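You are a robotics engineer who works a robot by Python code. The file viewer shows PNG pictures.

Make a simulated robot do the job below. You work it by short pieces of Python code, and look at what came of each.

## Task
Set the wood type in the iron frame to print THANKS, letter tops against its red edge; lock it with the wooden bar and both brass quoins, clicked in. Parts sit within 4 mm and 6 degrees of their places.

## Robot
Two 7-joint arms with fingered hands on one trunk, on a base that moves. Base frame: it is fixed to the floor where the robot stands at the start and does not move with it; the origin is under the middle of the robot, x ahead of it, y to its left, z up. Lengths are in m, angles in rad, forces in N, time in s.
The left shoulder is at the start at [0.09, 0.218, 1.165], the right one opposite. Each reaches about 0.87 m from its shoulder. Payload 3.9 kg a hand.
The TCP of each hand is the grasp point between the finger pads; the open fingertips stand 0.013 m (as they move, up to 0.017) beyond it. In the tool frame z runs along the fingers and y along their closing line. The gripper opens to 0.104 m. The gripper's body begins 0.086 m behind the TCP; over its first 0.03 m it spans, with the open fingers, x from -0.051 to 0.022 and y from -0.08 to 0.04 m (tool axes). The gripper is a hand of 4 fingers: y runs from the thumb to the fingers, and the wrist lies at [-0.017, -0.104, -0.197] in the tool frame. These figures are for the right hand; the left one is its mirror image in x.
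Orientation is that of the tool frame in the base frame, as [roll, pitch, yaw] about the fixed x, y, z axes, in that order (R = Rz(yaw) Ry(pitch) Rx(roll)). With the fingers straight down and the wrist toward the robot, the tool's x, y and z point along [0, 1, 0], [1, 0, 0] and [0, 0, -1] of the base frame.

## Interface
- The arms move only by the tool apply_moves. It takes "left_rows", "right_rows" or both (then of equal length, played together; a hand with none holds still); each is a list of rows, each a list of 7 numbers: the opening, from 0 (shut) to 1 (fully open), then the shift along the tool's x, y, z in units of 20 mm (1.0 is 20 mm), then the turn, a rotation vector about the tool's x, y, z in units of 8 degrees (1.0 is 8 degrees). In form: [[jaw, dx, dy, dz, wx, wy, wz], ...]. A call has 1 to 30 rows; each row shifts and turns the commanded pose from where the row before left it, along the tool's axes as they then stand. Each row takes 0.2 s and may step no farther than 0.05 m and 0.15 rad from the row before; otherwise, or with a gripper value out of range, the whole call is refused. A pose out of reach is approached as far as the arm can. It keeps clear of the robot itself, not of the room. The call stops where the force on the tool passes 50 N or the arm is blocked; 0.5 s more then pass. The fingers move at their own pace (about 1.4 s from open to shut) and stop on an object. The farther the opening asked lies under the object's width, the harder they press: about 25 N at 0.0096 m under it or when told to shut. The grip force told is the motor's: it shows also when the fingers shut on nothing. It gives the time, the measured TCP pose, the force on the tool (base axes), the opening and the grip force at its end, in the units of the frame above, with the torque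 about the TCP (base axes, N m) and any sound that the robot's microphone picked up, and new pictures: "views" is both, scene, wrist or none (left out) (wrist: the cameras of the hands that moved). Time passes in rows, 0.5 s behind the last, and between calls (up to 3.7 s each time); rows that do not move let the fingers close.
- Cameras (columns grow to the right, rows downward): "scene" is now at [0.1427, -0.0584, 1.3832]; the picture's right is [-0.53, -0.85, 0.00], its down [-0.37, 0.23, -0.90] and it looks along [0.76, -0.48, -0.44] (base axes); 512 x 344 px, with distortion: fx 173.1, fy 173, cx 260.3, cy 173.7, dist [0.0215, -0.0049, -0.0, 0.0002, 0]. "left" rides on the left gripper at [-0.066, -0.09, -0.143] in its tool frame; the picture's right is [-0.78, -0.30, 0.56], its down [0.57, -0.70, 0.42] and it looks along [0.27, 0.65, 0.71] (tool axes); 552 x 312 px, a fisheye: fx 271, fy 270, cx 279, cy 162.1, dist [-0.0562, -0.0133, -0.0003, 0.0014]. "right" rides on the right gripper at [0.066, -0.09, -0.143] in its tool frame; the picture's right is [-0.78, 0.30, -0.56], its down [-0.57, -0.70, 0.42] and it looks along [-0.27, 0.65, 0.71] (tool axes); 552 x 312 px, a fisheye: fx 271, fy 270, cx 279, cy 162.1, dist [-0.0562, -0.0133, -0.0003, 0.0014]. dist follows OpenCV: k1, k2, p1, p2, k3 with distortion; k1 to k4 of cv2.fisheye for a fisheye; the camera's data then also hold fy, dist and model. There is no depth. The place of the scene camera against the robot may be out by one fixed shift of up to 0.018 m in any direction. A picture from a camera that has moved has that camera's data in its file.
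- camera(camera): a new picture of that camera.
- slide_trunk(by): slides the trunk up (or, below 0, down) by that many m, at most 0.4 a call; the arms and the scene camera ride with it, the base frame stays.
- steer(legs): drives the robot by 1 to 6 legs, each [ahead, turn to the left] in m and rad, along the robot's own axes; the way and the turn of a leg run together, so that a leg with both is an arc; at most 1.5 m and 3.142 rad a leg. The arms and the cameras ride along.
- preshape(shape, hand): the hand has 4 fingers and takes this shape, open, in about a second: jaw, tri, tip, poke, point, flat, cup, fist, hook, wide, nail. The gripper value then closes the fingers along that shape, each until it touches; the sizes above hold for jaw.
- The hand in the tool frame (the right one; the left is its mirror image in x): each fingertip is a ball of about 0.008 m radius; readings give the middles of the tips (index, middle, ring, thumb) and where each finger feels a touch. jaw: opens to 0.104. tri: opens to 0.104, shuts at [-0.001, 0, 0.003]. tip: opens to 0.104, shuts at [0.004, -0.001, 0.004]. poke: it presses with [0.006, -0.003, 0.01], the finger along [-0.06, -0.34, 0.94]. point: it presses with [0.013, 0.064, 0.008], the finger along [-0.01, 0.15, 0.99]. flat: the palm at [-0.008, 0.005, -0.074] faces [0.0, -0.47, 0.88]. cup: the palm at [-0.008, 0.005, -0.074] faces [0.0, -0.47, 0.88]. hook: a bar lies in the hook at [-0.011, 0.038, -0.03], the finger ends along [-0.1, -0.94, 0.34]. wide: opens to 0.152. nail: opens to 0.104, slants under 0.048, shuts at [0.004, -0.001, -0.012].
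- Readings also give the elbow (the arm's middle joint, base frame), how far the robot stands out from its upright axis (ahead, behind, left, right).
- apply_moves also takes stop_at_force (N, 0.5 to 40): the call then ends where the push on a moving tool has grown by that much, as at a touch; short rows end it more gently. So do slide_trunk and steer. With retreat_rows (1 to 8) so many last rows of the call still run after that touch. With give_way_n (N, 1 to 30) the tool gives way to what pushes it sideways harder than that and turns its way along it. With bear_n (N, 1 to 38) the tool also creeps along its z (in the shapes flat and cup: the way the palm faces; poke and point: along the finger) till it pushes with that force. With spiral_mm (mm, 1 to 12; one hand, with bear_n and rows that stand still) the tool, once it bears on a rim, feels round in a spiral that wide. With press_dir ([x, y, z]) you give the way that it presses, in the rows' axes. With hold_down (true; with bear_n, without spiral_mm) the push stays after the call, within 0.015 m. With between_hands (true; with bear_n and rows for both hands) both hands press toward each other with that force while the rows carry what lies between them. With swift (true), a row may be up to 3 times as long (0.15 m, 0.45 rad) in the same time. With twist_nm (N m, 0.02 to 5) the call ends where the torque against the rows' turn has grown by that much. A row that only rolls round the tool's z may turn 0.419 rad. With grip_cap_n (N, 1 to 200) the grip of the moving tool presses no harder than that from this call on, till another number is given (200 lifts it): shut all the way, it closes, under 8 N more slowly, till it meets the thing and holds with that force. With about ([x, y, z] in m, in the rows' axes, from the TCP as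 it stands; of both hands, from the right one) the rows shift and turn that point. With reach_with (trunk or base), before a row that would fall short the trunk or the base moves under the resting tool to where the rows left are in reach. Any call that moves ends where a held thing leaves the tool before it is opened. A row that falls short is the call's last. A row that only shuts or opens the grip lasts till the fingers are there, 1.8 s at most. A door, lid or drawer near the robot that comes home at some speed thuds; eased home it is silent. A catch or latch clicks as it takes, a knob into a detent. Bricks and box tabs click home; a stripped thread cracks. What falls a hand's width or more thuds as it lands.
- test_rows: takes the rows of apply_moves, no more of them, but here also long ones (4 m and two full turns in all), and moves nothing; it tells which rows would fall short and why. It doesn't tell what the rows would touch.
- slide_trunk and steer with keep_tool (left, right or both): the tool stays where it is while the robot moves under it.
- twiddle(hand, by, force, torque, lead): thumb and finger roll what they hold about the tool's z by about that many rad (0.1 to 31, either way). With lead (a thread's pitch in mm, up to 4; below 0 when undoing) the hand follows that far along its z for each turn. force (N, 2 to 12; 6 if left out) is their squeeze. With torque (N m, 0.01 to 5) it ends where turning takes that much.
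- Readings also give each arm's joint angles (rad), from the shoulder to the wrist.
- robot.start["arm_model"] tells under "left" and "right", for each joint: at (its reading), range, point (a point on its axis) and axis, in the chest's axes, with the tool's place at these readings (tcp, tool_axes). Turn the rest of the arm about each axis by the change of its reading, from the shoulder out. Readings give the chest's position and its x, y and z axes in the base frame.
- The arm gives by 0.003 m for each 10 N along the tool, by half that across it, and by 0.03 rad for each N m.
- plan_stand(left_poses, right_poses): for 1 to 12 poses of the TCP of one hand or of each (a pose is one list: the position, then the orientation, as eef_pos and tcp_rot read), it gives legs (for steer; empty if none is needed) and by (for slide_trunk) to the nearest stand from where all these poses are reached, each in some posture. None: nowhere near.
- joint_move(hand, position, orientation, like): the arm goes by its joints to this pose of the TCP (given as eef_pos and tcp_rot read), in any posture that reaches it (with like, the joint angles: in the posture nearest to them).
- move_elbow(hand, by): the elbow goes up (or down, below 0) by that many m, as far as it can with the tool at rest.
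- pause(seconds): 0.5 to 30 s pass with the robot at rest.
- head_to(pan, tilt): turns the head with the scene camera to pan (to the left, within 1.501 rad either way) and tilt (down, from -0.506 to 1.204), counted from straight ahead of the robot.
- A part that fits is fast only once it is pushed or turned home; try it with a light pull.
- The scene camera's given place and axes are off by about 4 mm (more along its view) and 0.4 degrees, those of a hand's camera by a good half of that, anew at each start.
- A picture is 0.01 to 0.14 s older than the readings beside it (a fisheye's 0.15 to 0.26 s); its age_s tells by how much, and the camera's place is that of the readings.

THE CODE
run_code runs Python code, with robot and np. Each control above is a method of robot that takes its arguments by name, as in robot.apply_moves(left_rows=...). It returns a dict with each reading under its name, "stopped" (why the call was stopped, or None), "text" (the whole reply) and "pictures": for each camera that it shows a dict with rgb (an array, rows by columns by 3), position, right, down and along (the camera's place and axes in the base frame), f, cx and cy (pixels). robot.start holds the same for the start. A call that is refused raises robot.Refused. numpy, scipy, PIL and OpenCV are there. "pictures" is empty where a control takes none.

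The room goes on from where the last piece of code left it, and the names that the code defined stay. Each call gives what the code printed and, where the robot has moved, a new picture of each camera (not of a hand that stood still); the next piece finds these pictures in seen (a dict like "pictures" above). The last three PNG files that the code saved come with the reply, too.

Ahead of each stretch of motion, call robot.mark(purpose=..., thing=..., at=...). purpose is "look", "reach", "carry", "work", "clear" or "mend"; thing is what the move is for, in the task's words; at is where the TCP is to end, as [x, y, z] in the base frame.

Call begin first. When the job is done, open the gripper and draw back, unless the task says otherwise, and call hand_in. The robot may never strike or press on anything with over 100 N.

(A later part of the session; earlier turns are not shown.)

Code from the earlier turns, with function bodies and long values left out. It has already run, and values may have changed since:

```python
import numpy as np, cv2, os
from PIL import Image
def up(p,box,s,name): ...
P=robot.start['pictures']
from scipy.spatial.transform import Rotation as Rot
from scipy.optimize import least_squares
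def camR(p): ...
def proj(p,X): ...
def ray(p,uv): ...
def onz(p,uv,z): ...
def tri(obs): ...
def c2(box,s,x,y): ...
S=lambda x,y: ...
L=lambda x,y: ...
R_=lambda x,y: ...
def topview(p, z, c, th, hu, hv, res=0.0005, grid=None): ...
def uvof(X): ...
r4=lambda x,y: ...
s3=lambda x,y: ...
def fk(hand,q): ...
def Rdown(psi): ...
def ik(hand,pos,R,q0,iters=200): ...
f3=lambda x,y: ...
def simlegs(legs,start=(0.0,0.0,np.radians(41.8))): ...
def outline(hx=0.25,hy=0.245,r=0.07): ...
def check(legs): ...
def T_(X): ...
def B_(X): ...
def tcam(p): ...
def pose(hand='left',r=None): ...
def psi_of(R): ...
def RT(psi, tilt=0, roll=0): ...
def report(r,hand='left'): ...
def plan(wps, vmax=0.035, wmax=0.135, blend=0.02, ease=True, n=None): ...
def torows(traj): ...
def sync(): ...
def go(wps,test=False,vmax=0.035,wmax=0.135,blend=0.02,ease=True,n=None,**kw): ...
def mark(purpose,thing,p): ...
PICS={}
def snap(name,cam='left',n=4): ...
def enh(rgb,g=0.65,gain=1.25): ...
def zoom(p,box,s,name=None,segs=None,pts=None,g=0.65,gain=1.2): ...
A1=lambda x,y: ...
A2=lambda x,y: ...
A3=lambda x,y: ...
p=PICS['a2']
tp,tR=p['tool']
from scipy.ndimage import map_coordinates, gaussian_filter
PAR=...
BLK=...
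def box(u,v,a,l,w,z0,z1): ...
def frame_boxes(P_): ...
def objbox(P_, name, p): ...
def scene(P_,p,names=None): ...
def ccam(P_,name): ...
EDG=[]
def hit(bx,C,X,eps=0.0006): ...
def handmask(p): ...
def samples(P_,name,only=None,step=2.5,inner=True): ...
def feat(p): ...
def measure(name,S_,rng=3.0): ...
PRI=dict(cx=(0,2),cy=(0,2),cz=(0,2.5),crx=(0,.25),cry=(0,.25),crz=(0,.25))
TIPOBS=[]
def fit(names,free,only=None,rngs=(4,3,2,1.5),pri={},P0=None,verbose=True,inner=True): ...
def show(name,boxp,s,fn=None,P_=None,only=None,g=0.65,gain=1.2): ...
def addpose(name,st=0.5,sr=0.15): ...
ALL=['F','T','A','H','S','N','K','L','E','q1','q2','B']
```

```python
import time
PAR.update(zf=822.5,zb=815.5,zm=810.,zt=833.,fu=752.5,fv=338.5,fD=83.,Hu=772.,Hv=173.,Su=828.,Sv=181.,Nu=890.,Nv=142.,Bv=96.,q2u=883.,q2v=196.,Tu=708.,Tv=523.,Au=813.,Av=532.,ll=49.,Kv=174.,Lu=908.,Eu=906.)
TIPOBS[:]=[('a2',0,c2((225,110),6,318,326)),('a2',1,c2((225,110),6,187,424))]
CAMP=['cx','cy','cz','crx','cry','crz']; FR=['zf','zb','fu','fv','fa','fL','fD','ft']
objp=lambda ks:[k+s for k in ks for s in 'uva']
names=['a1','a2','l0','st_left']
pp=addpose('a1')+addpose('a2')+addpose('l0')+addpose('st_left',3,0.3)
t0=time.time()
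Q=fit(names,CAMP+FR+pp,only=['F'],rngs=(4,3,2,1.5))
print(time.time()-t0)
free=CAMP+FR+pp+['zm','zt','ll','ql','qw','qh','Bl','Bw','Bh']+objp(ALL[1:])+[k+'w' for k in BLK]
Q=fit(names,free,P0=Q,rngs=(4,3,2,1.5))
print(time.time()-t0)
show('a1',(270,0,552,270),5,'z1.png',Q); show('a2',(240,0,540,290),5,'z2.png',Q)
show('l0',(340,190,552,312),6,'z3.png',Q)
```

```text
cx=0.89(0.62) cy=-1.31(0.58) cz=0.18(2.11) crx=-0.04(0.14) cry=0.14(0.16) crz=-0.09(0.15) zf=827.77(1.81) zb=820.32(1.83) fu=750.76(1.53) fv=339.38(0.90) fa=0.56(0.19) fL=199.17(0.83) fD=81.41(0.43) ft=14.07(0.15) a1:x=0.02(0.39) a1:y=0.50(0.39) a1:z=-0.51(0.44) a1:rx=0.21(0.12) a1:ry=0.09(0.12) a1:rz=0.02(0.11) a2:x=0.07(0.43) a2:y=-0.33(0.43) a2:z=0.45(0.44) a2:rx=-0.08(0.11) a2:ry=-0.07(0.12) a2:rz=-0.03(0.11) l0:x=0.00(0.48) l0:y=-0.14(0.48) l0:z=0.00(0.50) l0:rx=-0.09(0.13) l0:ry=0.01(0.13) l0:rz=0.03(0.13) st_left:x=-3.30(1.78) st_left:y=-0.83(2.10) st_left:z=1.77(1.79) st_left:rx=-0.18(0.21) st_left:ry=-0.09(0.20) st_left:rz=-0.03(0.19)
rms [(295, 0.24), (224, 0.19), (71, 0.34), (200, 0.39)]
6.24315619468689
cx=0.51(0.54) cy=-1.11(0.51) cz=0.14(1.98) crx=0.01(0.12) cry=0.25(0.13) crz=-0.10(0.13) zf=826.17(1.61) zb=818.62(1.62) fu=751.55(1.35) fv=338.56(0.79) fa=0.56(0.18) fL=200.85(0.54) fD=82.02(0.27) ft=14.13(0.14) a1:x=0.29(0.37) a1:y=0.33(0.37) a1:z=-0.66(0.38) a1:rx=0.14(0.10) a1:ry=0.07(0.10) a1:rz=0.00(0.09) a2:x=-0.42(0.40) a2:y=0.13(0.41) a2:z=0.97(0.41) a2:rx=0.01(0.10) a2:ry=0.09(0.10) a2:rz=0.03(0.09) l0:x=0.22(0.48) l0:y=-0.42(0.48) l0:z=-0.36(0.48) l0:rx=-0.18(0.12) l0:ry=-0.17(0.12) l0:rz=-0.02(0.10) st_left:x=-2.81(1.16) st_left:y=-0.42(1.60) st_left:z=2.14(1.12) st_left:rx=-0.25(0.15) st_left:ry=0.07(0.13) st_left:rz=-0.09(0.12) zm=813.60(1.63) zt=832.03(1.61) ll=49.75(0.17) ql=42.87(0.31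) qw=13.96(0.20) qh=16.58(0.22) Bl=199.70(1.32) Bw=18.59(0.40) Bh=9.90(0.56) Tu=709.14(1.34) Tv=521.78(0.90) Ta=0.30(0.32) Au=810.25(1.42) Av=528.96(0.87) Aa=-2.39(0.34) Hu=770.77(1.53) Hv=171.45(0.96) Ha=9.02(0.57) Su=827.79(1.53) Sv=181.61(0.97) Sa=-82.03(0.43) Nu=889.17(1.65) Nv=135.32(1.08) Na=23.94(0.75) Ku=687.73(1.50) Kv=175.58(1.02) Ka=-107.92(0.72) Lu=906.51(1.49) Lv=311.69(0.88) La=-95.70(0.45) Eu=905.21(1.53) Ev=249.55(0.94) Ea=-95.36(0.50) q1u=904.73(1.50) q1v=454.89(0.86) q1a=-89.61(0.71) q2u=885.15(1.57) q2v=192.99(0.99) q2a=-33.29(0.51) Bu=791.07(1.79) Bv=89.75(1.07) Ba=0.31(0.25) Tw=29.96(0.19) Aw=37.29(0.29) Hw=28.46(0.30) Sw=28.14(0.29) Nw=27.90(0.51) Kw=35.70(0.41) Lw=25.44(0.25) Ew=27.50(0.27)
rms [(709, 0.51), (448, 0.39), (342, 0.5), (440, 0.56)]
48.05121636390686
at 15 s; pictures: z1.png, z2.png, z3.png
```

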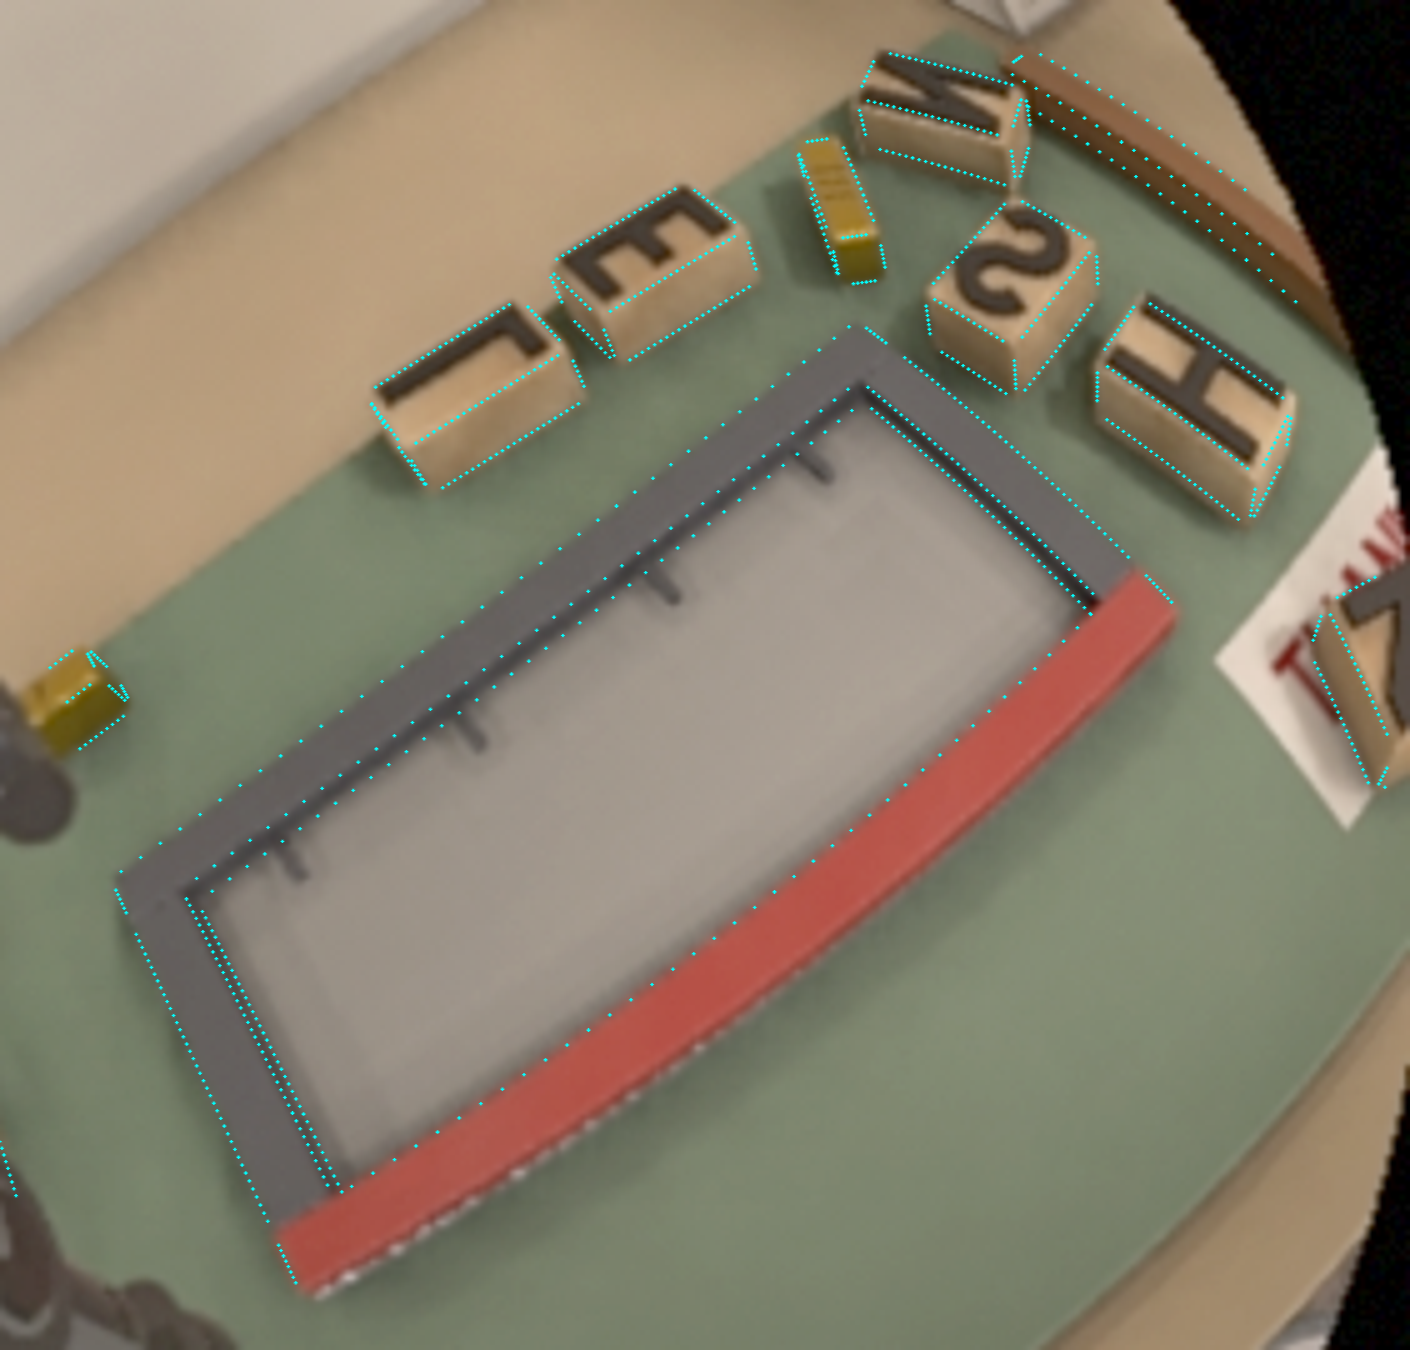

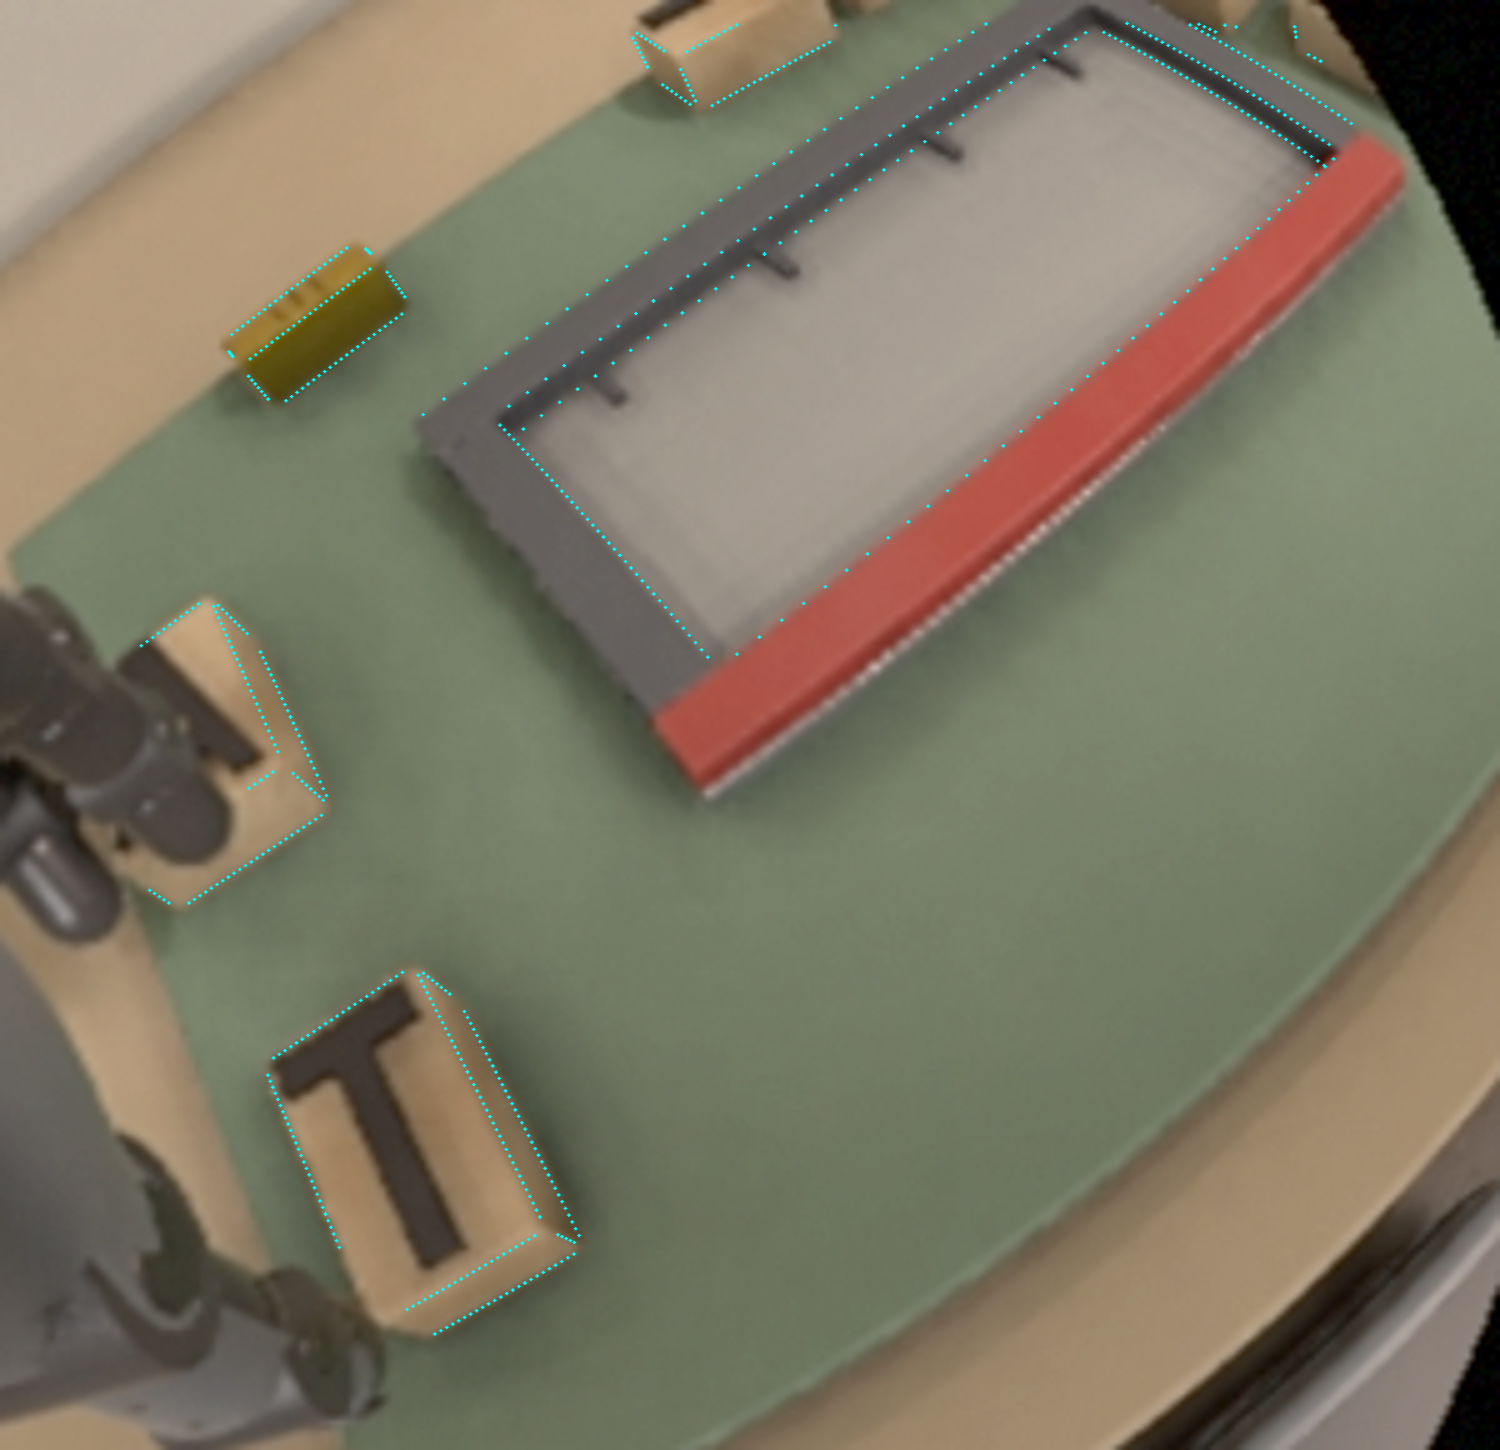

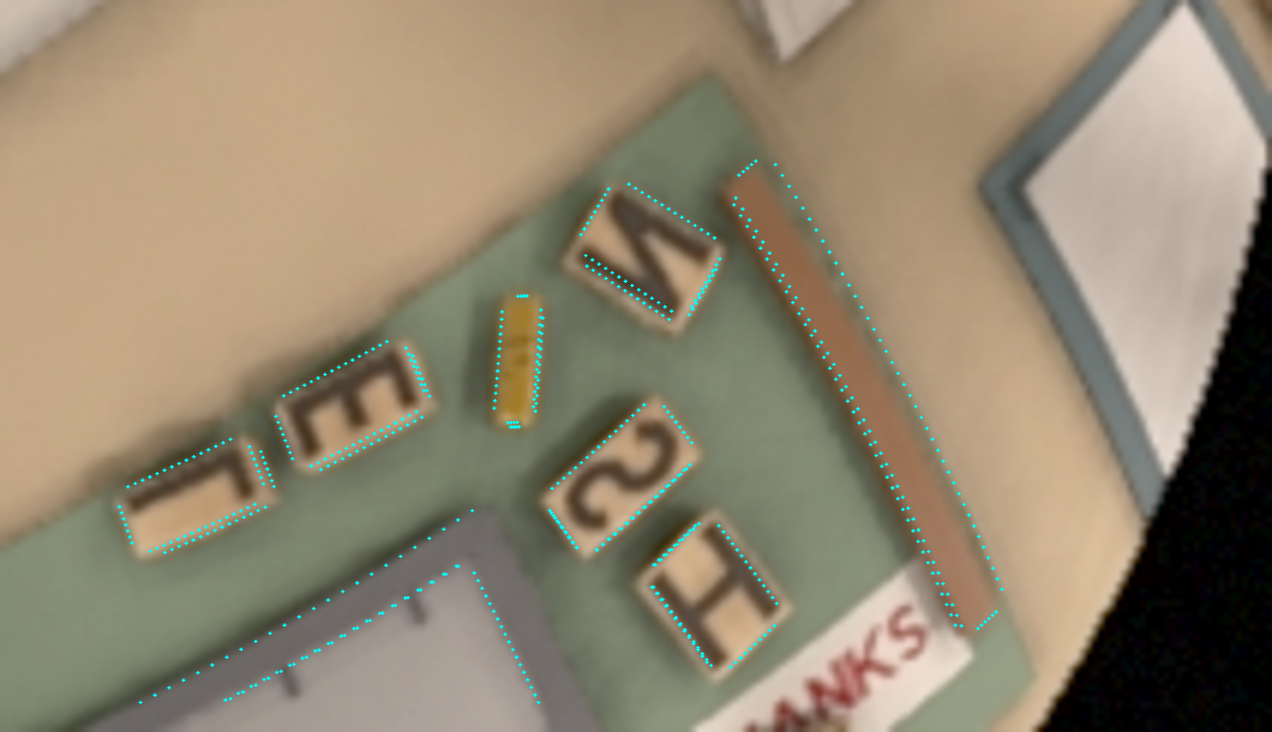

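```python
PAR.update(Q)
mark('reach','wood type T',(0.709,0.522,0.829))
r=go([(0.709,0.5215,0.850,0,0.64),(0.709,0.5215,0.829,0,0.64)],vmax=0.014,blend=0.008)
p=snap('a3'); p['objs']=list(ALL)
show('a3',(180,60,420,300),5,'z1.png')
zoom(p,(220,130,350,300),7,'z2.png')
```

```text
t=16.1 stop=None p=[0.7099 0.5231 0.8292] psi=-0.04 z_ax=[-0.0006  0.003  -1.    ] F=[-0.3 -0.7  0. ] Tq=[-0.   -0.06 -0.01] w=0.0684 gf=0.1
    left_fingertips: [[-0.0109, 0.0412, 0.0043], [0.0114, 0.0413, 0.0035], [0.0294, -0.0071, -0.0539], [-0.0001, -0.0414, 0.0027]]
    left joints allow a turn about the tool's z of: [0.698, -1.92]
at 16 s; pictures: scene, left, z1.png, z2.png
```

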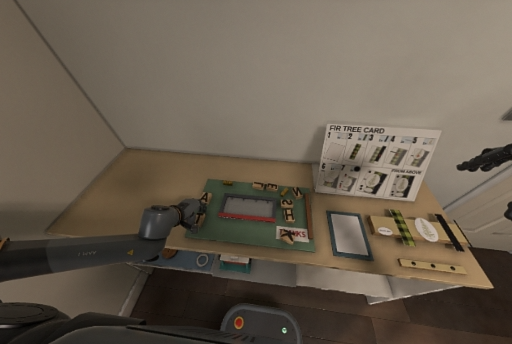

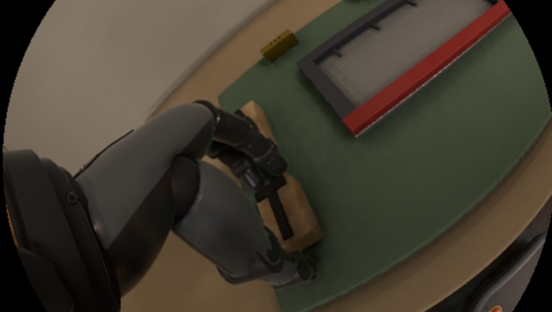

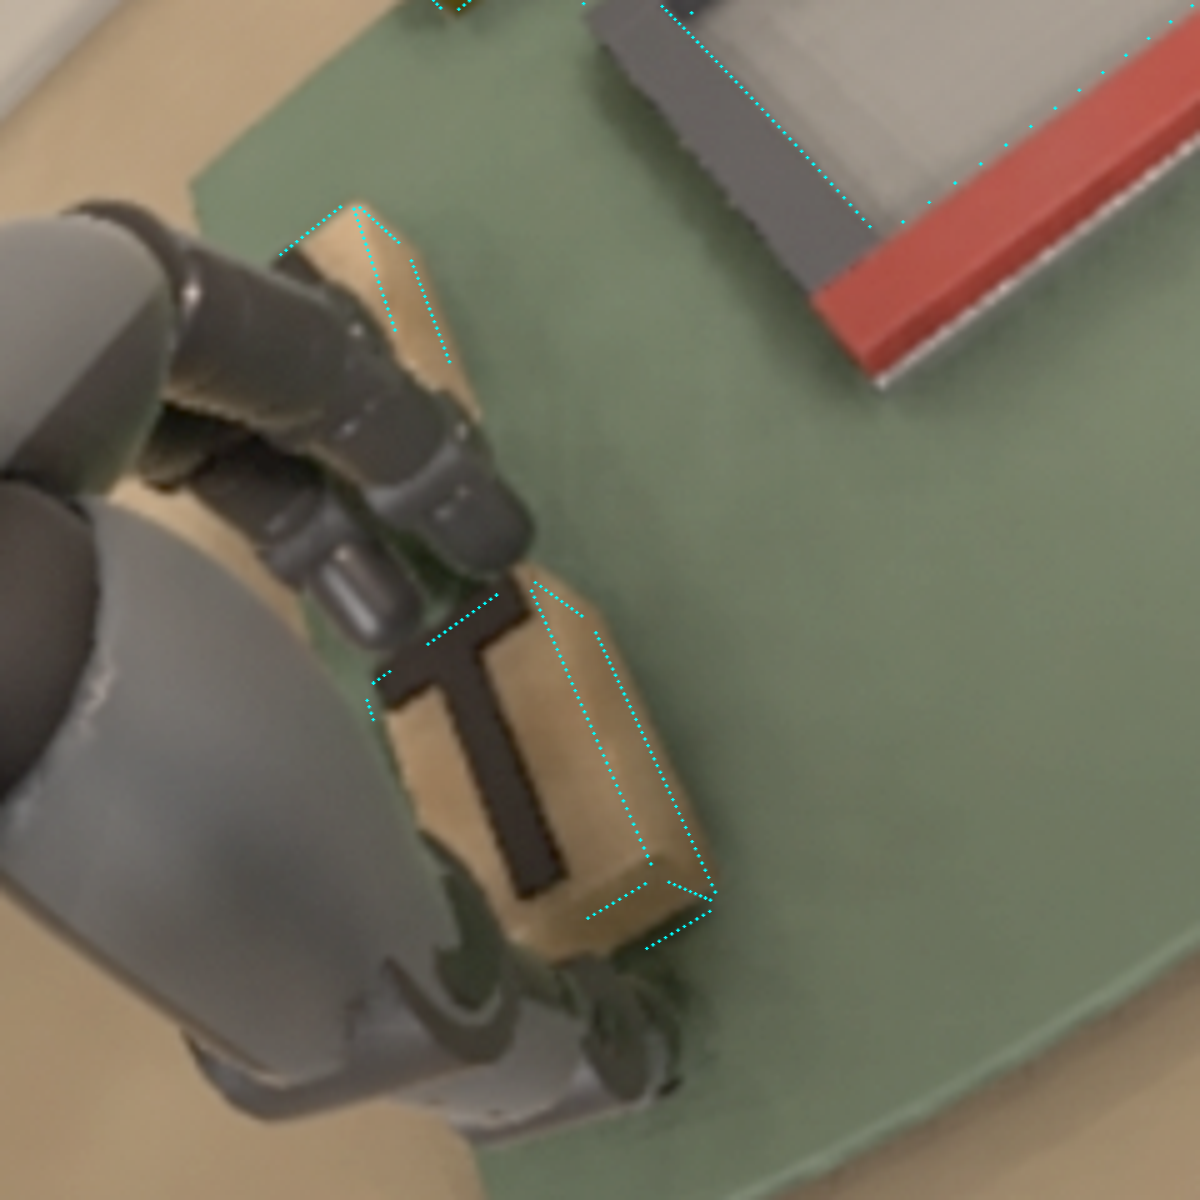

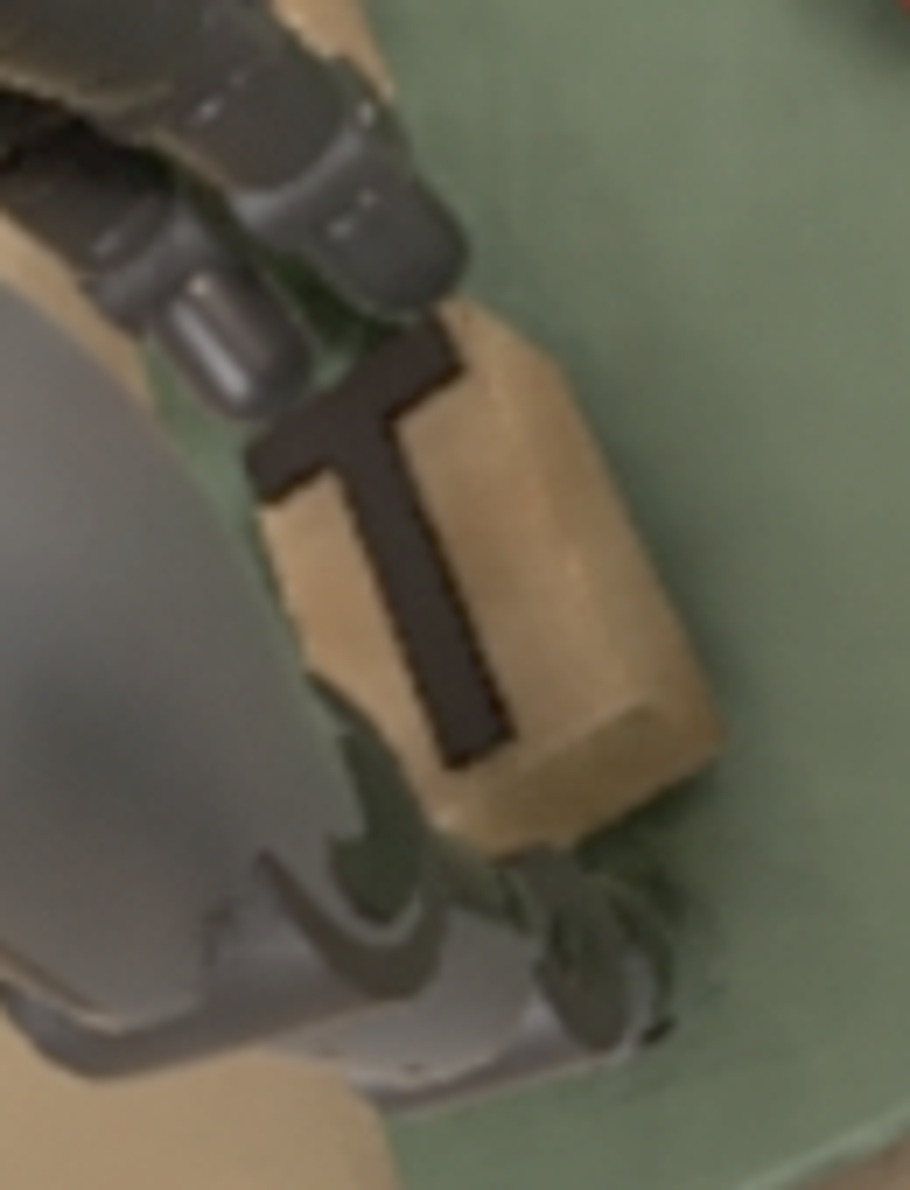

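```python
im=PICS['a3']['rgb']
for n,(x,y) in dict(glyph=(280,222),wood=(290,212),side=(305,212),mat=(350,200),frame=(325,85),floor=(380,60),red=(400,88),table=(200,300)).items(): print(n,im[y,x])
im=PICS['l0']['rgb']; print([im[y,x] for x,y in ((447,230),(441,232),(459,290),(455,286),(480,250),(470,270))])
def measure(name,S_,rng=3.0):
    im=feat(PICS[name]); ts=np.arange(-rng-0.5,rng+0.51,0.25); out=[]
    for s in S_:
        pts=s['uv'][:,None,:]+ts[None,:,None]*s['nr'][:,None,:]; tg=np.c_[s['nr'][:,1],-s['nr'][:,0]]
        pr=np.mean([np.stack([map_coordinates(im[...,c],[pts[...,1]+d*tg[:,1:2],pts[...,0]+d*tg[:,0:1]],order=1,mode='nearest') for c in range(3)],-1) for d in(-1,0,1)],0)
        dp=pr[:,4:]-pr[:,:-4]; g=np.linalg.norm(dp,axis=2); tt=ts[2:-2]; k=s['n'].partition('_')[0]
        bad=np.zeros(len(g),bool)
        if s['n'][0]!='F' and s['sil']:
            # outward normal: yellowness must fall outward
            dy=-(dp[...,0]-dp[...,2])*s['out'][:,None]
            g=np.where(dy>0,g,0)
        if k in BLK:
            if not s['sil'] and rng>2.1: continue
            if s['top']:
                dark=(pr[...,0]<70)&(pr[...,0]>pr[...,1]*1.1)
                bad=(dark&(np.abs(ts)<2.6)[None]).any(1)
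                if not s['sil'] and np.linalg.norm(s['uv'][0]-s['uv'][-1])<22: continue
        i=np.argmax(g*np.exp(-0.5*(tt/(rng*1.0))**2),1); ar=np.arange(len(i))
        for _ in range(4):
            i=np.clip(i,1,len(tt)-2); i=i+(g[ar,i+1]>g[ar,i])*1-((g[ar,i-1]>g[ar,i])&(g[ar,i-1]>g[ar,i+1]))*1
        ok=(i>1)&(i<len(tt)-2)&~bad; i=np.clip(i,2,len(tt)-3)
        y0,y1,y2=g[ar,i-2],g[ar,i],g[ar,i+2]; den=y0-2*y1+y2
        off=tt[i]+np.clip(0.5*(y0-y2)/np.where(den<-1e-6,den,-1e-6),-1,1)*0.5
        ok&=y1>4
        if ok.any():
            w=np.clip(y1[ok]/14,0.3,1)*(1 if s['sil'] else 0.6)
            out.append(dict(n=s['n'],L=s['L'][ok],m=s['uv'][ok]+off[ok,None]*s['nr'][ok],nr=s['nr'][ok],w=w/np.sqrt(max(1,ok.sum()/10))))
    return out
def samples(P_,name,only=None,step=2.5,inner=True):
    q=ccam(P_,name); sc=scene(P_,q); C=q['position']; m=handmask(PICS[name]); out=[]
    for n,bx in sc.items():
        if only and not any(n==o or (o=='F' and n[0]=='F') for o in only): continue
        c,R,h=bx; oc=(C-c)@R; cuv=proj(q,c)[0]
        for ax,o,sg in EDG:
            vis=[sg[i]*oc[o[i]]>h[o[i]] for i in range(2)]
            if not any(vis): continue
            if all(vis) and not inner and n[0]!='F': continue
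            if n[0]=='F':
                if ax==2: continue
                outer={'Fred':(0,-1),'Ffar':(0,1),'Fl':(1,1),'Fr':(1,-1)}[n]
                isout=(o[0],sg[0])==outer or (n in('Fred','Ffar') and o[0]==1)
                if n in('Fl','Fr') and ax==1: continue
                if sg[1]==-1 and isout and n=='Fred' and ax==1: continue
                if sg[1]==-1 and isout: continue
                if sg[1]==1 and isout and all(vis) and not(n=='Fred' and ax==1): continue
            a=np.zeros(3); a[o[0]]=sg[0]; a[o[1]]=sg[1]; b=a.copy(); a[ax]=-1; b[ax]=1
            e=proj(q,c+(np.array([a,b])*h)@R.T); ln=np.linalg.norm(e[1]-e[0])
            if ln<6: continue
            if all(vis) or (n[0]=='F' and sg[1]==-1):   # both faces must be wide enough in the picture
                mid=(a+b)/2; thin=False
                for i in range(2):
                    if not vis[i]: continue
                    m2=mid.copy(); m2[o[1-i]]*=-1
                    e2=proj(q,c+(np.array([mid,m2,mid+(b-a)*0.01])*h)@R.T); t_=(e2[2]-e2[0]); t_/=np.linalg.norm(t_); d_=e2[1]-e2[0]
                    if abs(d_[0]*t_[1]-d_[1]*t_[0])<2.5: thin=True
                if thin: continue
            k=int(min(ln/step,40)); mg=min(2.5/ln,0.4)
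            if n in('Fred','Ffar') and ax==1 and not isout: mg=0.08
            Ls=a+(b-a)*np.linspace(mg,1-mg,max(k,2))[:,None]
            X=c+(Ls*h)@R.T; uv=proj(q,X); tg=proj(q,X+R[:,ax]*1e-4)-uv; tg/=np.linalg.norm(tg,axis=1)[:,None]
            nr=np.c_[-tg[:,1],tg[:,0]]; Li=Ls*0.8; Li[:,ax]=Ls[:,ax]
            outw=np.sign(((uv-proj(q,c+(Li*h)@R.T))*nr).sum(1))
            ok=(uv[:,0]>4)&(uv[:,0]<m.shape[1]-5)&(uv[:,1]>4)&(uv[:,1]<m.shape[0]-5)&((X-C)@q['along']>0.02)
            ok[ok]&=m[np.round(uv[ok,1]).astype(int),np.round(uv[ok,0]).astype(int)]==0
            for n2,b2 in sc.items():
                if n2!=n: ok&=~hit(b2,C,X)
            if ok.any(): out.append(dict(n=n,L=Ls[ok],uv=uv[ok],nr=nr[ok],out=outw[ok],sil=not all(vis),top=(o[1]==2 and sg[1]==1)))
    return out
PAR.update(zf=823.,zb=815.5,zm=810.,zt=831.,fu=753.,fv=338.,fD=83.,fL=205.,Hw=32.,Nw=32.,Sw=30.,Bw=15.,Bh=16.,Bv=96.,Bu=788.,Tu=711.,Au=813.,Av=530.5,Nv=137.,Hu=772.,ll=50.)
for k in list(PAR):
    if ':' in k: PAR[k]=0.
names=['a1','a2','a3','l0']
pp=addpose('a1',0.7)+addpose('a2',0.7)+addpose('a3',0.7)+addpose('l0',1.5,0.2)
Q=fit(names,CAMP+FR+pp,only=['F'],rngs=(4,3,2,1.5))
free=CAMP+FR+pp+['zm','zt','ll','ql','qw','qh','Bl','Bw','Bh']+objp(ALL[1:])+[k+'w' for k in BLK]
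Q=fit(names,free,P0=Q,rngs=(4,3,2,1.5))
show('a1',(270,0,552,270),5,'z1.png',Q); show('a3',(220,0,520,270),5,'z2.png',Q)
show('l0',(340,190,552,312),6,'z3.png',Q)
```

```text
glyph [18 15 12]
wood [64 46 27]
side [74 56 34]
mat [56 61 45]
frame [48 45 44]
floor [101  93  83]
red [115  40  33]
table [102  80  56]
[array([51, 39, 29], dtype=uint8), array([95, 71, 51], dtype=uint8), array([63, 46, 30], dtype=uint8), array([137, 105,  72], dtype=uint8), array([86, 52, 32], dtype=uint8), array([68, 74, 56], dtype=uint8)]
cx=1.18(0.65) cy=-0.88(0.62) cz=-0.49(2.22) crx=0.09(0.15) cry=0.07(0.17) crz=-0.15(0.17) zf=825.83(1.93) zb=818.34(1.95) fu=751.48(1.70) fv=338.15(1.04) fa=0.57(0.22) fL=201.01(1.15) fD=82.32(0.54) ft=14.19(0.15) a1:x=0.13(0.50) a1:y=0.16(0.51) a1:z=-0.88(0.57) a1:rx=0.14(0.12) a1:ry=0.10(0.12) a1:rz=-0.00(0.11) a2:x=-0.22(0.50) a2:y=-0.24(0.47) a2:z=0.09(0.55) a2:rx=0.00(0.11) a2:ry=0.02(0.12) a2:rz=0.01(0.10) a3:x=-0.02(0.53) a3:y=0.38(0.46) a3:z=0.79(0.57) a3:rx=-0.07(0.11) a3:ry=-0.11(0.12) a3:rz=-0.01(0.11) l0:x=0.51(1.27) l0:y=-1.39(1.26) l0:z=-0.05(1.50) l0:rx=-0.18(0.17) l0:ry=-0.06(0.17) l0:rz=0.01(0.17)
rms [(255, 0.19), (262, 0.17), (164, 0.18), (35, 0.32)]
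cx=0.74(0.56) cy=-0.77(0.57) cz=-0.47(2.08) crx=0.12(0.14) cry=0.19(0.14) crz=-0.17(0.16) zf=825.55(1.71) zb=818.05(1.73) fu=751.62(1.50) fv=337.73(0.88) fa=0.55(0.21) fL=201.60(0.75) fD=82.45(0.35) ft=14.15(0.12) a1:x=0.37(0.46) a1:y=0.18(0.47) a1:z=-1.22(0.48) a1:rx=0.05(0.10) a1:ry=0.02(0.10) a1:rz=-0.09(0.09) a2:x=-0.08(0.45) a2:y=-0.33(0.45) a2:z=0.10(0.48) a2:rx=0.06(0.09) a2:ry=0.05(0.10) a2:rz=0.02(0.09) a3:x=-0.44(0.47) a3:y=0.48(0.44) a3:z=1.09(0.50) a3:rx=-0.09(0.10) a3:ry=-0.05(0.10) a3:rz=-0.05(0.09) l0:x=0.75(1.21) l0:y=-1.38(1.20) l0:z=0.09(1.28) l0:rx=-0.16(0.16) l0:ry=-0.05(0.16) l0:rz=0.18(0.12) zm=813.46(1.74) zt=831.56(1.71) ll=50.20(0.23) ql=42.81(0.28) qw=13.87(0.21) qh=16.85(0.18) Bl=192.41(2.99) Bw=22.44(0.62) Bh=13.85(0.67) Tu=709.40(1.42) Tv=521.05(0.95) Ta=0.11(0.33) Au=810.43(1.56) Av=528.30(0.93) Aa=-2.07(0.33) Hu=770.28(1.78) Hv=171.49(1.32) Ha=9.76(0.63) Su=827.58(1.82) Sv=179.94(1.25) Sa=-82.12(0.51) Nu=888.73(2.03) Nv=136.80(1.61) Na=23.34(0.91) Ku=694.16(6.77) Kv=176.36(1.29) Ka=-90.32(0.75) Lu=904.12(2.06) Lv=311.18(1.06) La=-95.98(0.59) Eu=904.61(2.06) Ev=248.03(1.18) Ea=-95.14(0.63) q1u=904.86(1.72) q1v=454.20(0.94) q1a=-89.54(0.63) q2u=885.82(1.88) q2v=191.45(1.27) q2a=-33.22(0.55) Bu=784.55(2.45) Bv=93.53(1.48) Ba=1.61(0.36) Tw=30.31(0.40) Aw=37.34(0.32) Hw=31.15(0.78) Sw=27.22(0.46) Nw=31.42(1.74) Kw=38.72(13.26) Lw=19.66(2.17) Ew=25.33(1.92)
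rms [(551, 0.43), (454, 0.31), (287, 0.32), (192, 0.56)]
at 16 s; pictures: z1.png, z2.png, z3.png
```

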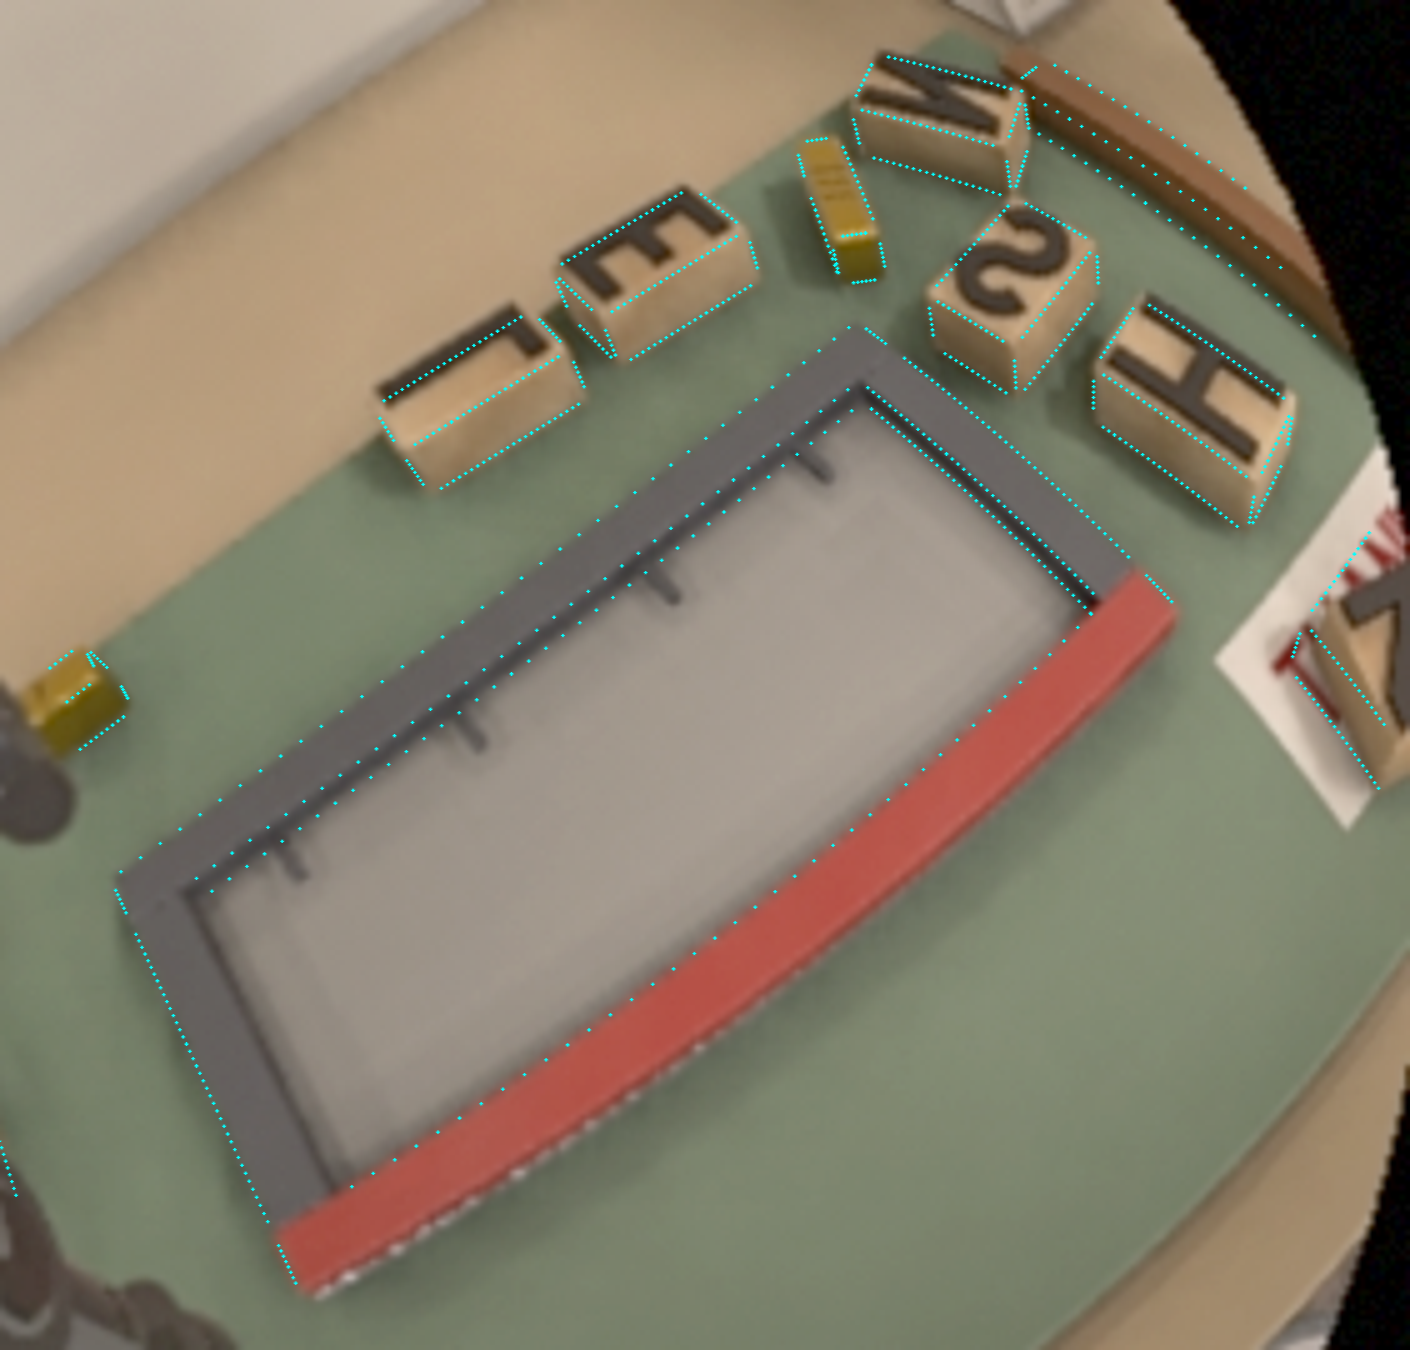

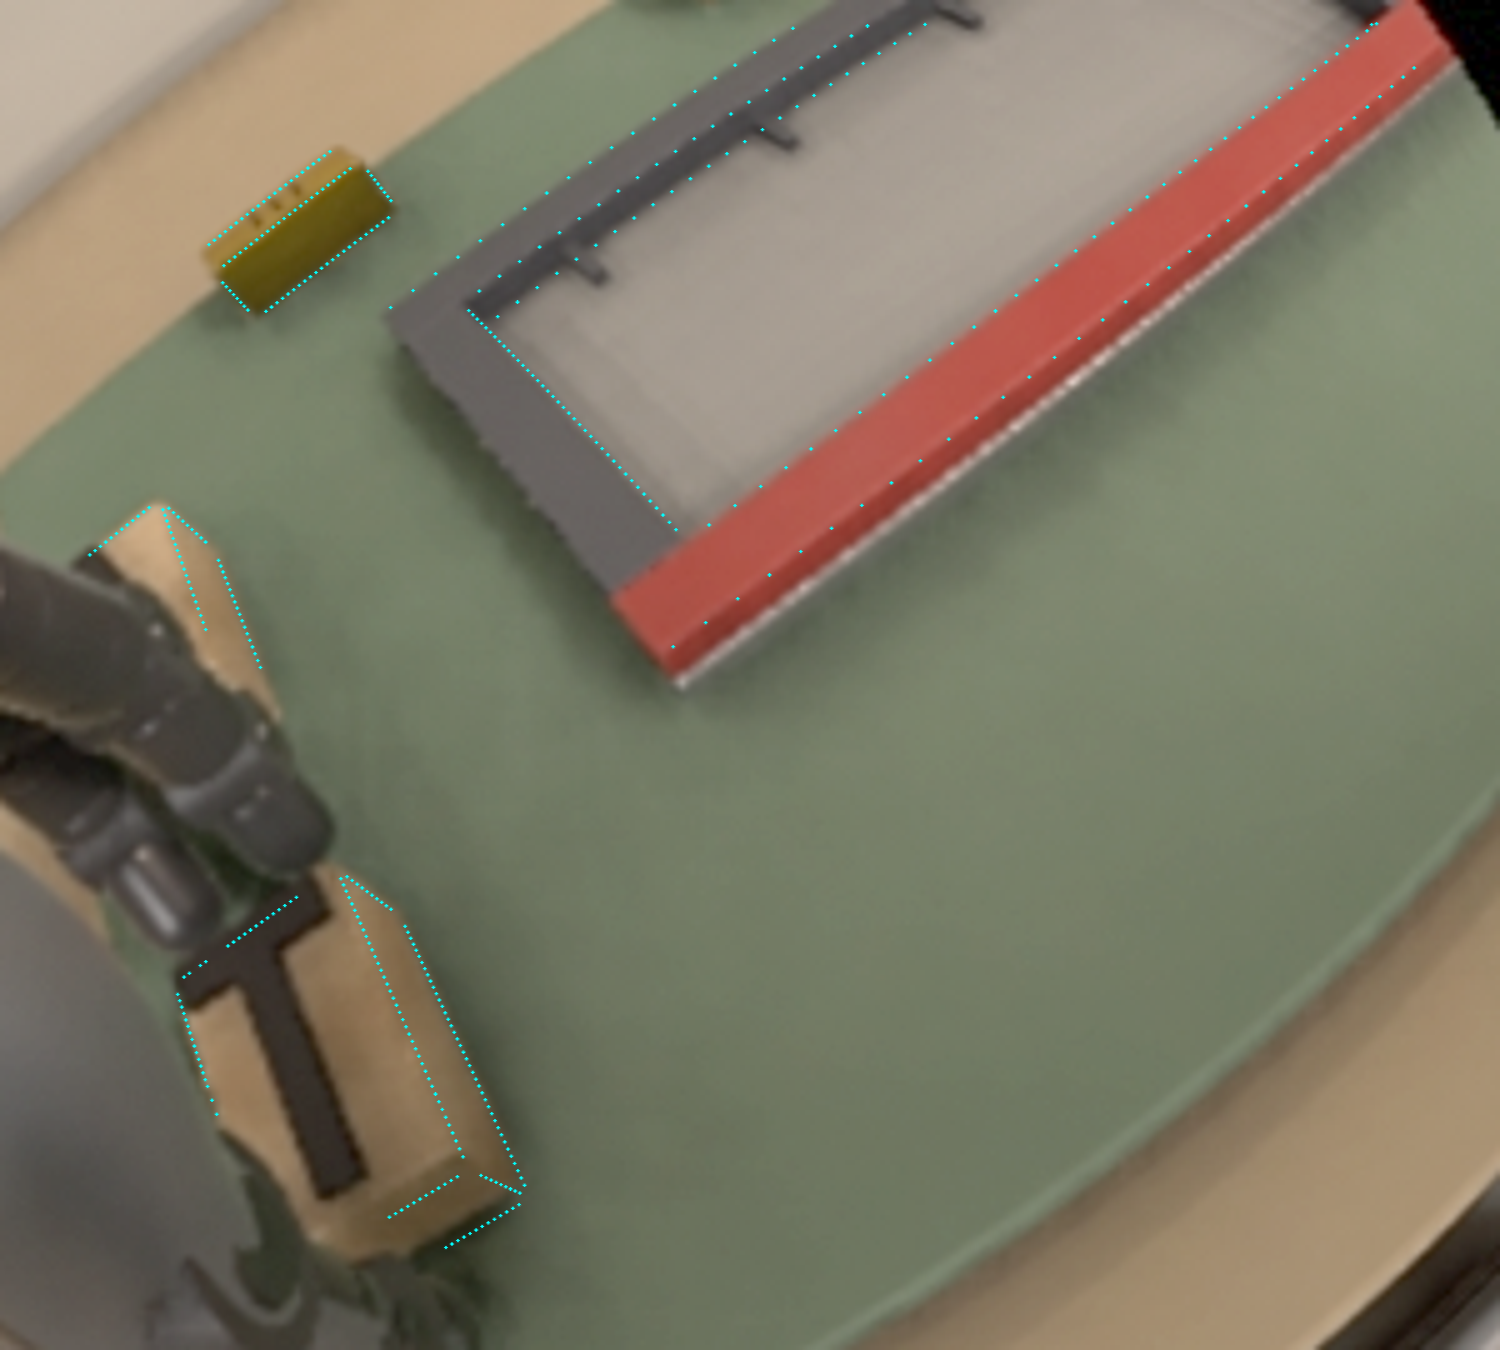

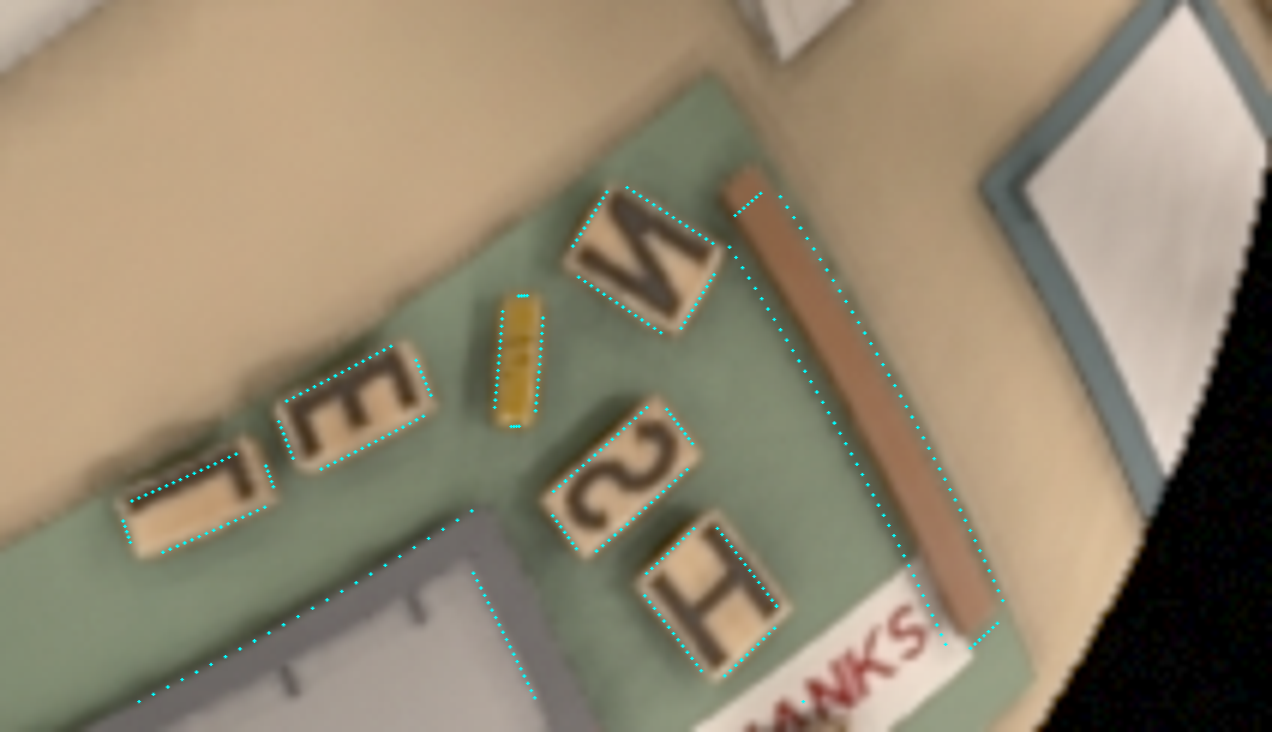

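```python
A4=lambda x,y:c2((220,130),7,x,y)
c2_,c3_=ccam(Q,'a2'),ccam(Q,'a3')
pairs=dict(NRbot=((790,835),(722,745)),NRtop=((738,812),(650,700)),stemL=((597,865),(448,772)),stemR=((652,835),(515,738)),barR=((595,557),(467,372)),barL=((436,662),(264,507)),FRtop=((590,497),(462,297)))
for n,(a,b) in pairs.items():
    print(n,tri([(c2_,A3(*a)[1]),(c3_,A4(*b))]),tri([(PICS['a2'],A3(*a)[1]),(PICS['a3'],A4(*b))])[0])
    print('    on z',onz(c2_,A3(*a)[1],0.812 if 'bot' in n else 0.832),onz(c3_,A4(*b),0.812 if 'bot' in n else 0.832))
# mat corner and red corner
print('mat',tri([(c2_,c2((240,0),5,8,553)),(c3_,c2((180,60),5,188,185))]))
print('red',tri([(c2_,A2(574,866)[1]),(c3_,c2((180,60),5,811,300))]))
print('Atop',tri([(c2_,A3(342,55)[1]),(c3_,c2((180,60),5,356,200))]))
```

```text
NRbot (array([0.68  , 0.5021, 0.8297]), [array([ 0.3, -0.8]), array([-0.4,  0.9])]) [0.6821 0.5054 0.8238]
    on z [[0.685  0.5063 0.812 ]] [[0.688  0.5072 0.812 ]]
NRtop (array([0.6844, 0.5048, 0.8355]), [array([ 0.6, -1.3]), array([-0.8,  1.6])]) [0.6865 0.5081 0.8299]
    on z [[0.6849 0.5065 0.832 ]] [[0.6867 0.5052 0.832 ]]
stemL (array([0.6849, 0.5209, 0.8429]), [array([ 0.4, -1. ]), array([-0.4,  1.2])]) [0.6871 0.5247 0.8374]
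    on z [[0.6882 0.5251 0.832 ]] [[0.691  0.5257 0.832 ]]
stemR (array([0.6841, 0.5134, 0.8439]), [array([ 0.2, -0.6]), array([-0.3,  0.7])]) [0.6864 0.517  0.8384]
    on z [[0.6881 0.5172 0.832 ]] [[0.6904 0.5183 0.832 ]]
barR (array([0.7211, 0.5062, 0.8401]), [array([ 0.3, -0.5]), array([-0.3,  0.5])]) [0.7241 0.5093 0.8352]
    on z [[0.7255 0.5086 0.832 ]] [[0.7276 0.5089 0.832 ]]
barL (array([0.7196, 0.5298, 0.8425]), [array([ 0.4, -0.8]), array([-0.4,  0.9])]) [0.7227 0.5337 0.8376]
    on z [[0.7251 0.5345 0.832 ]] [[0.7282 0.5351 0.832 ]]
FRtop (array([0.7282, 0.5033, 0.841 ]), [array([ 0.1, -0.3]), array([-0.2,  0.3])]) [0.7313 0.5063 0.8361]
    on z [[0.7336 0.5056 0.832 ]] [[0.7357 0.5062 0.832 ]]
mat (array([0.9255, 0.5586, 0.8111]), [array([-0.1,  0.2]), array([ 0.1, -0.2])])
red (array([0.7483, 0.4527, 0.8276]), [array([-0.1,  0.1]), array([ 0.1, -0.1])])
Atop (array([0.8308, 0.508 , 0.8346]), [array([-0.2,  0.3]), array([ 0.2, -0.3])])
at 16 s; pictures: none, as the robot has not moved
```

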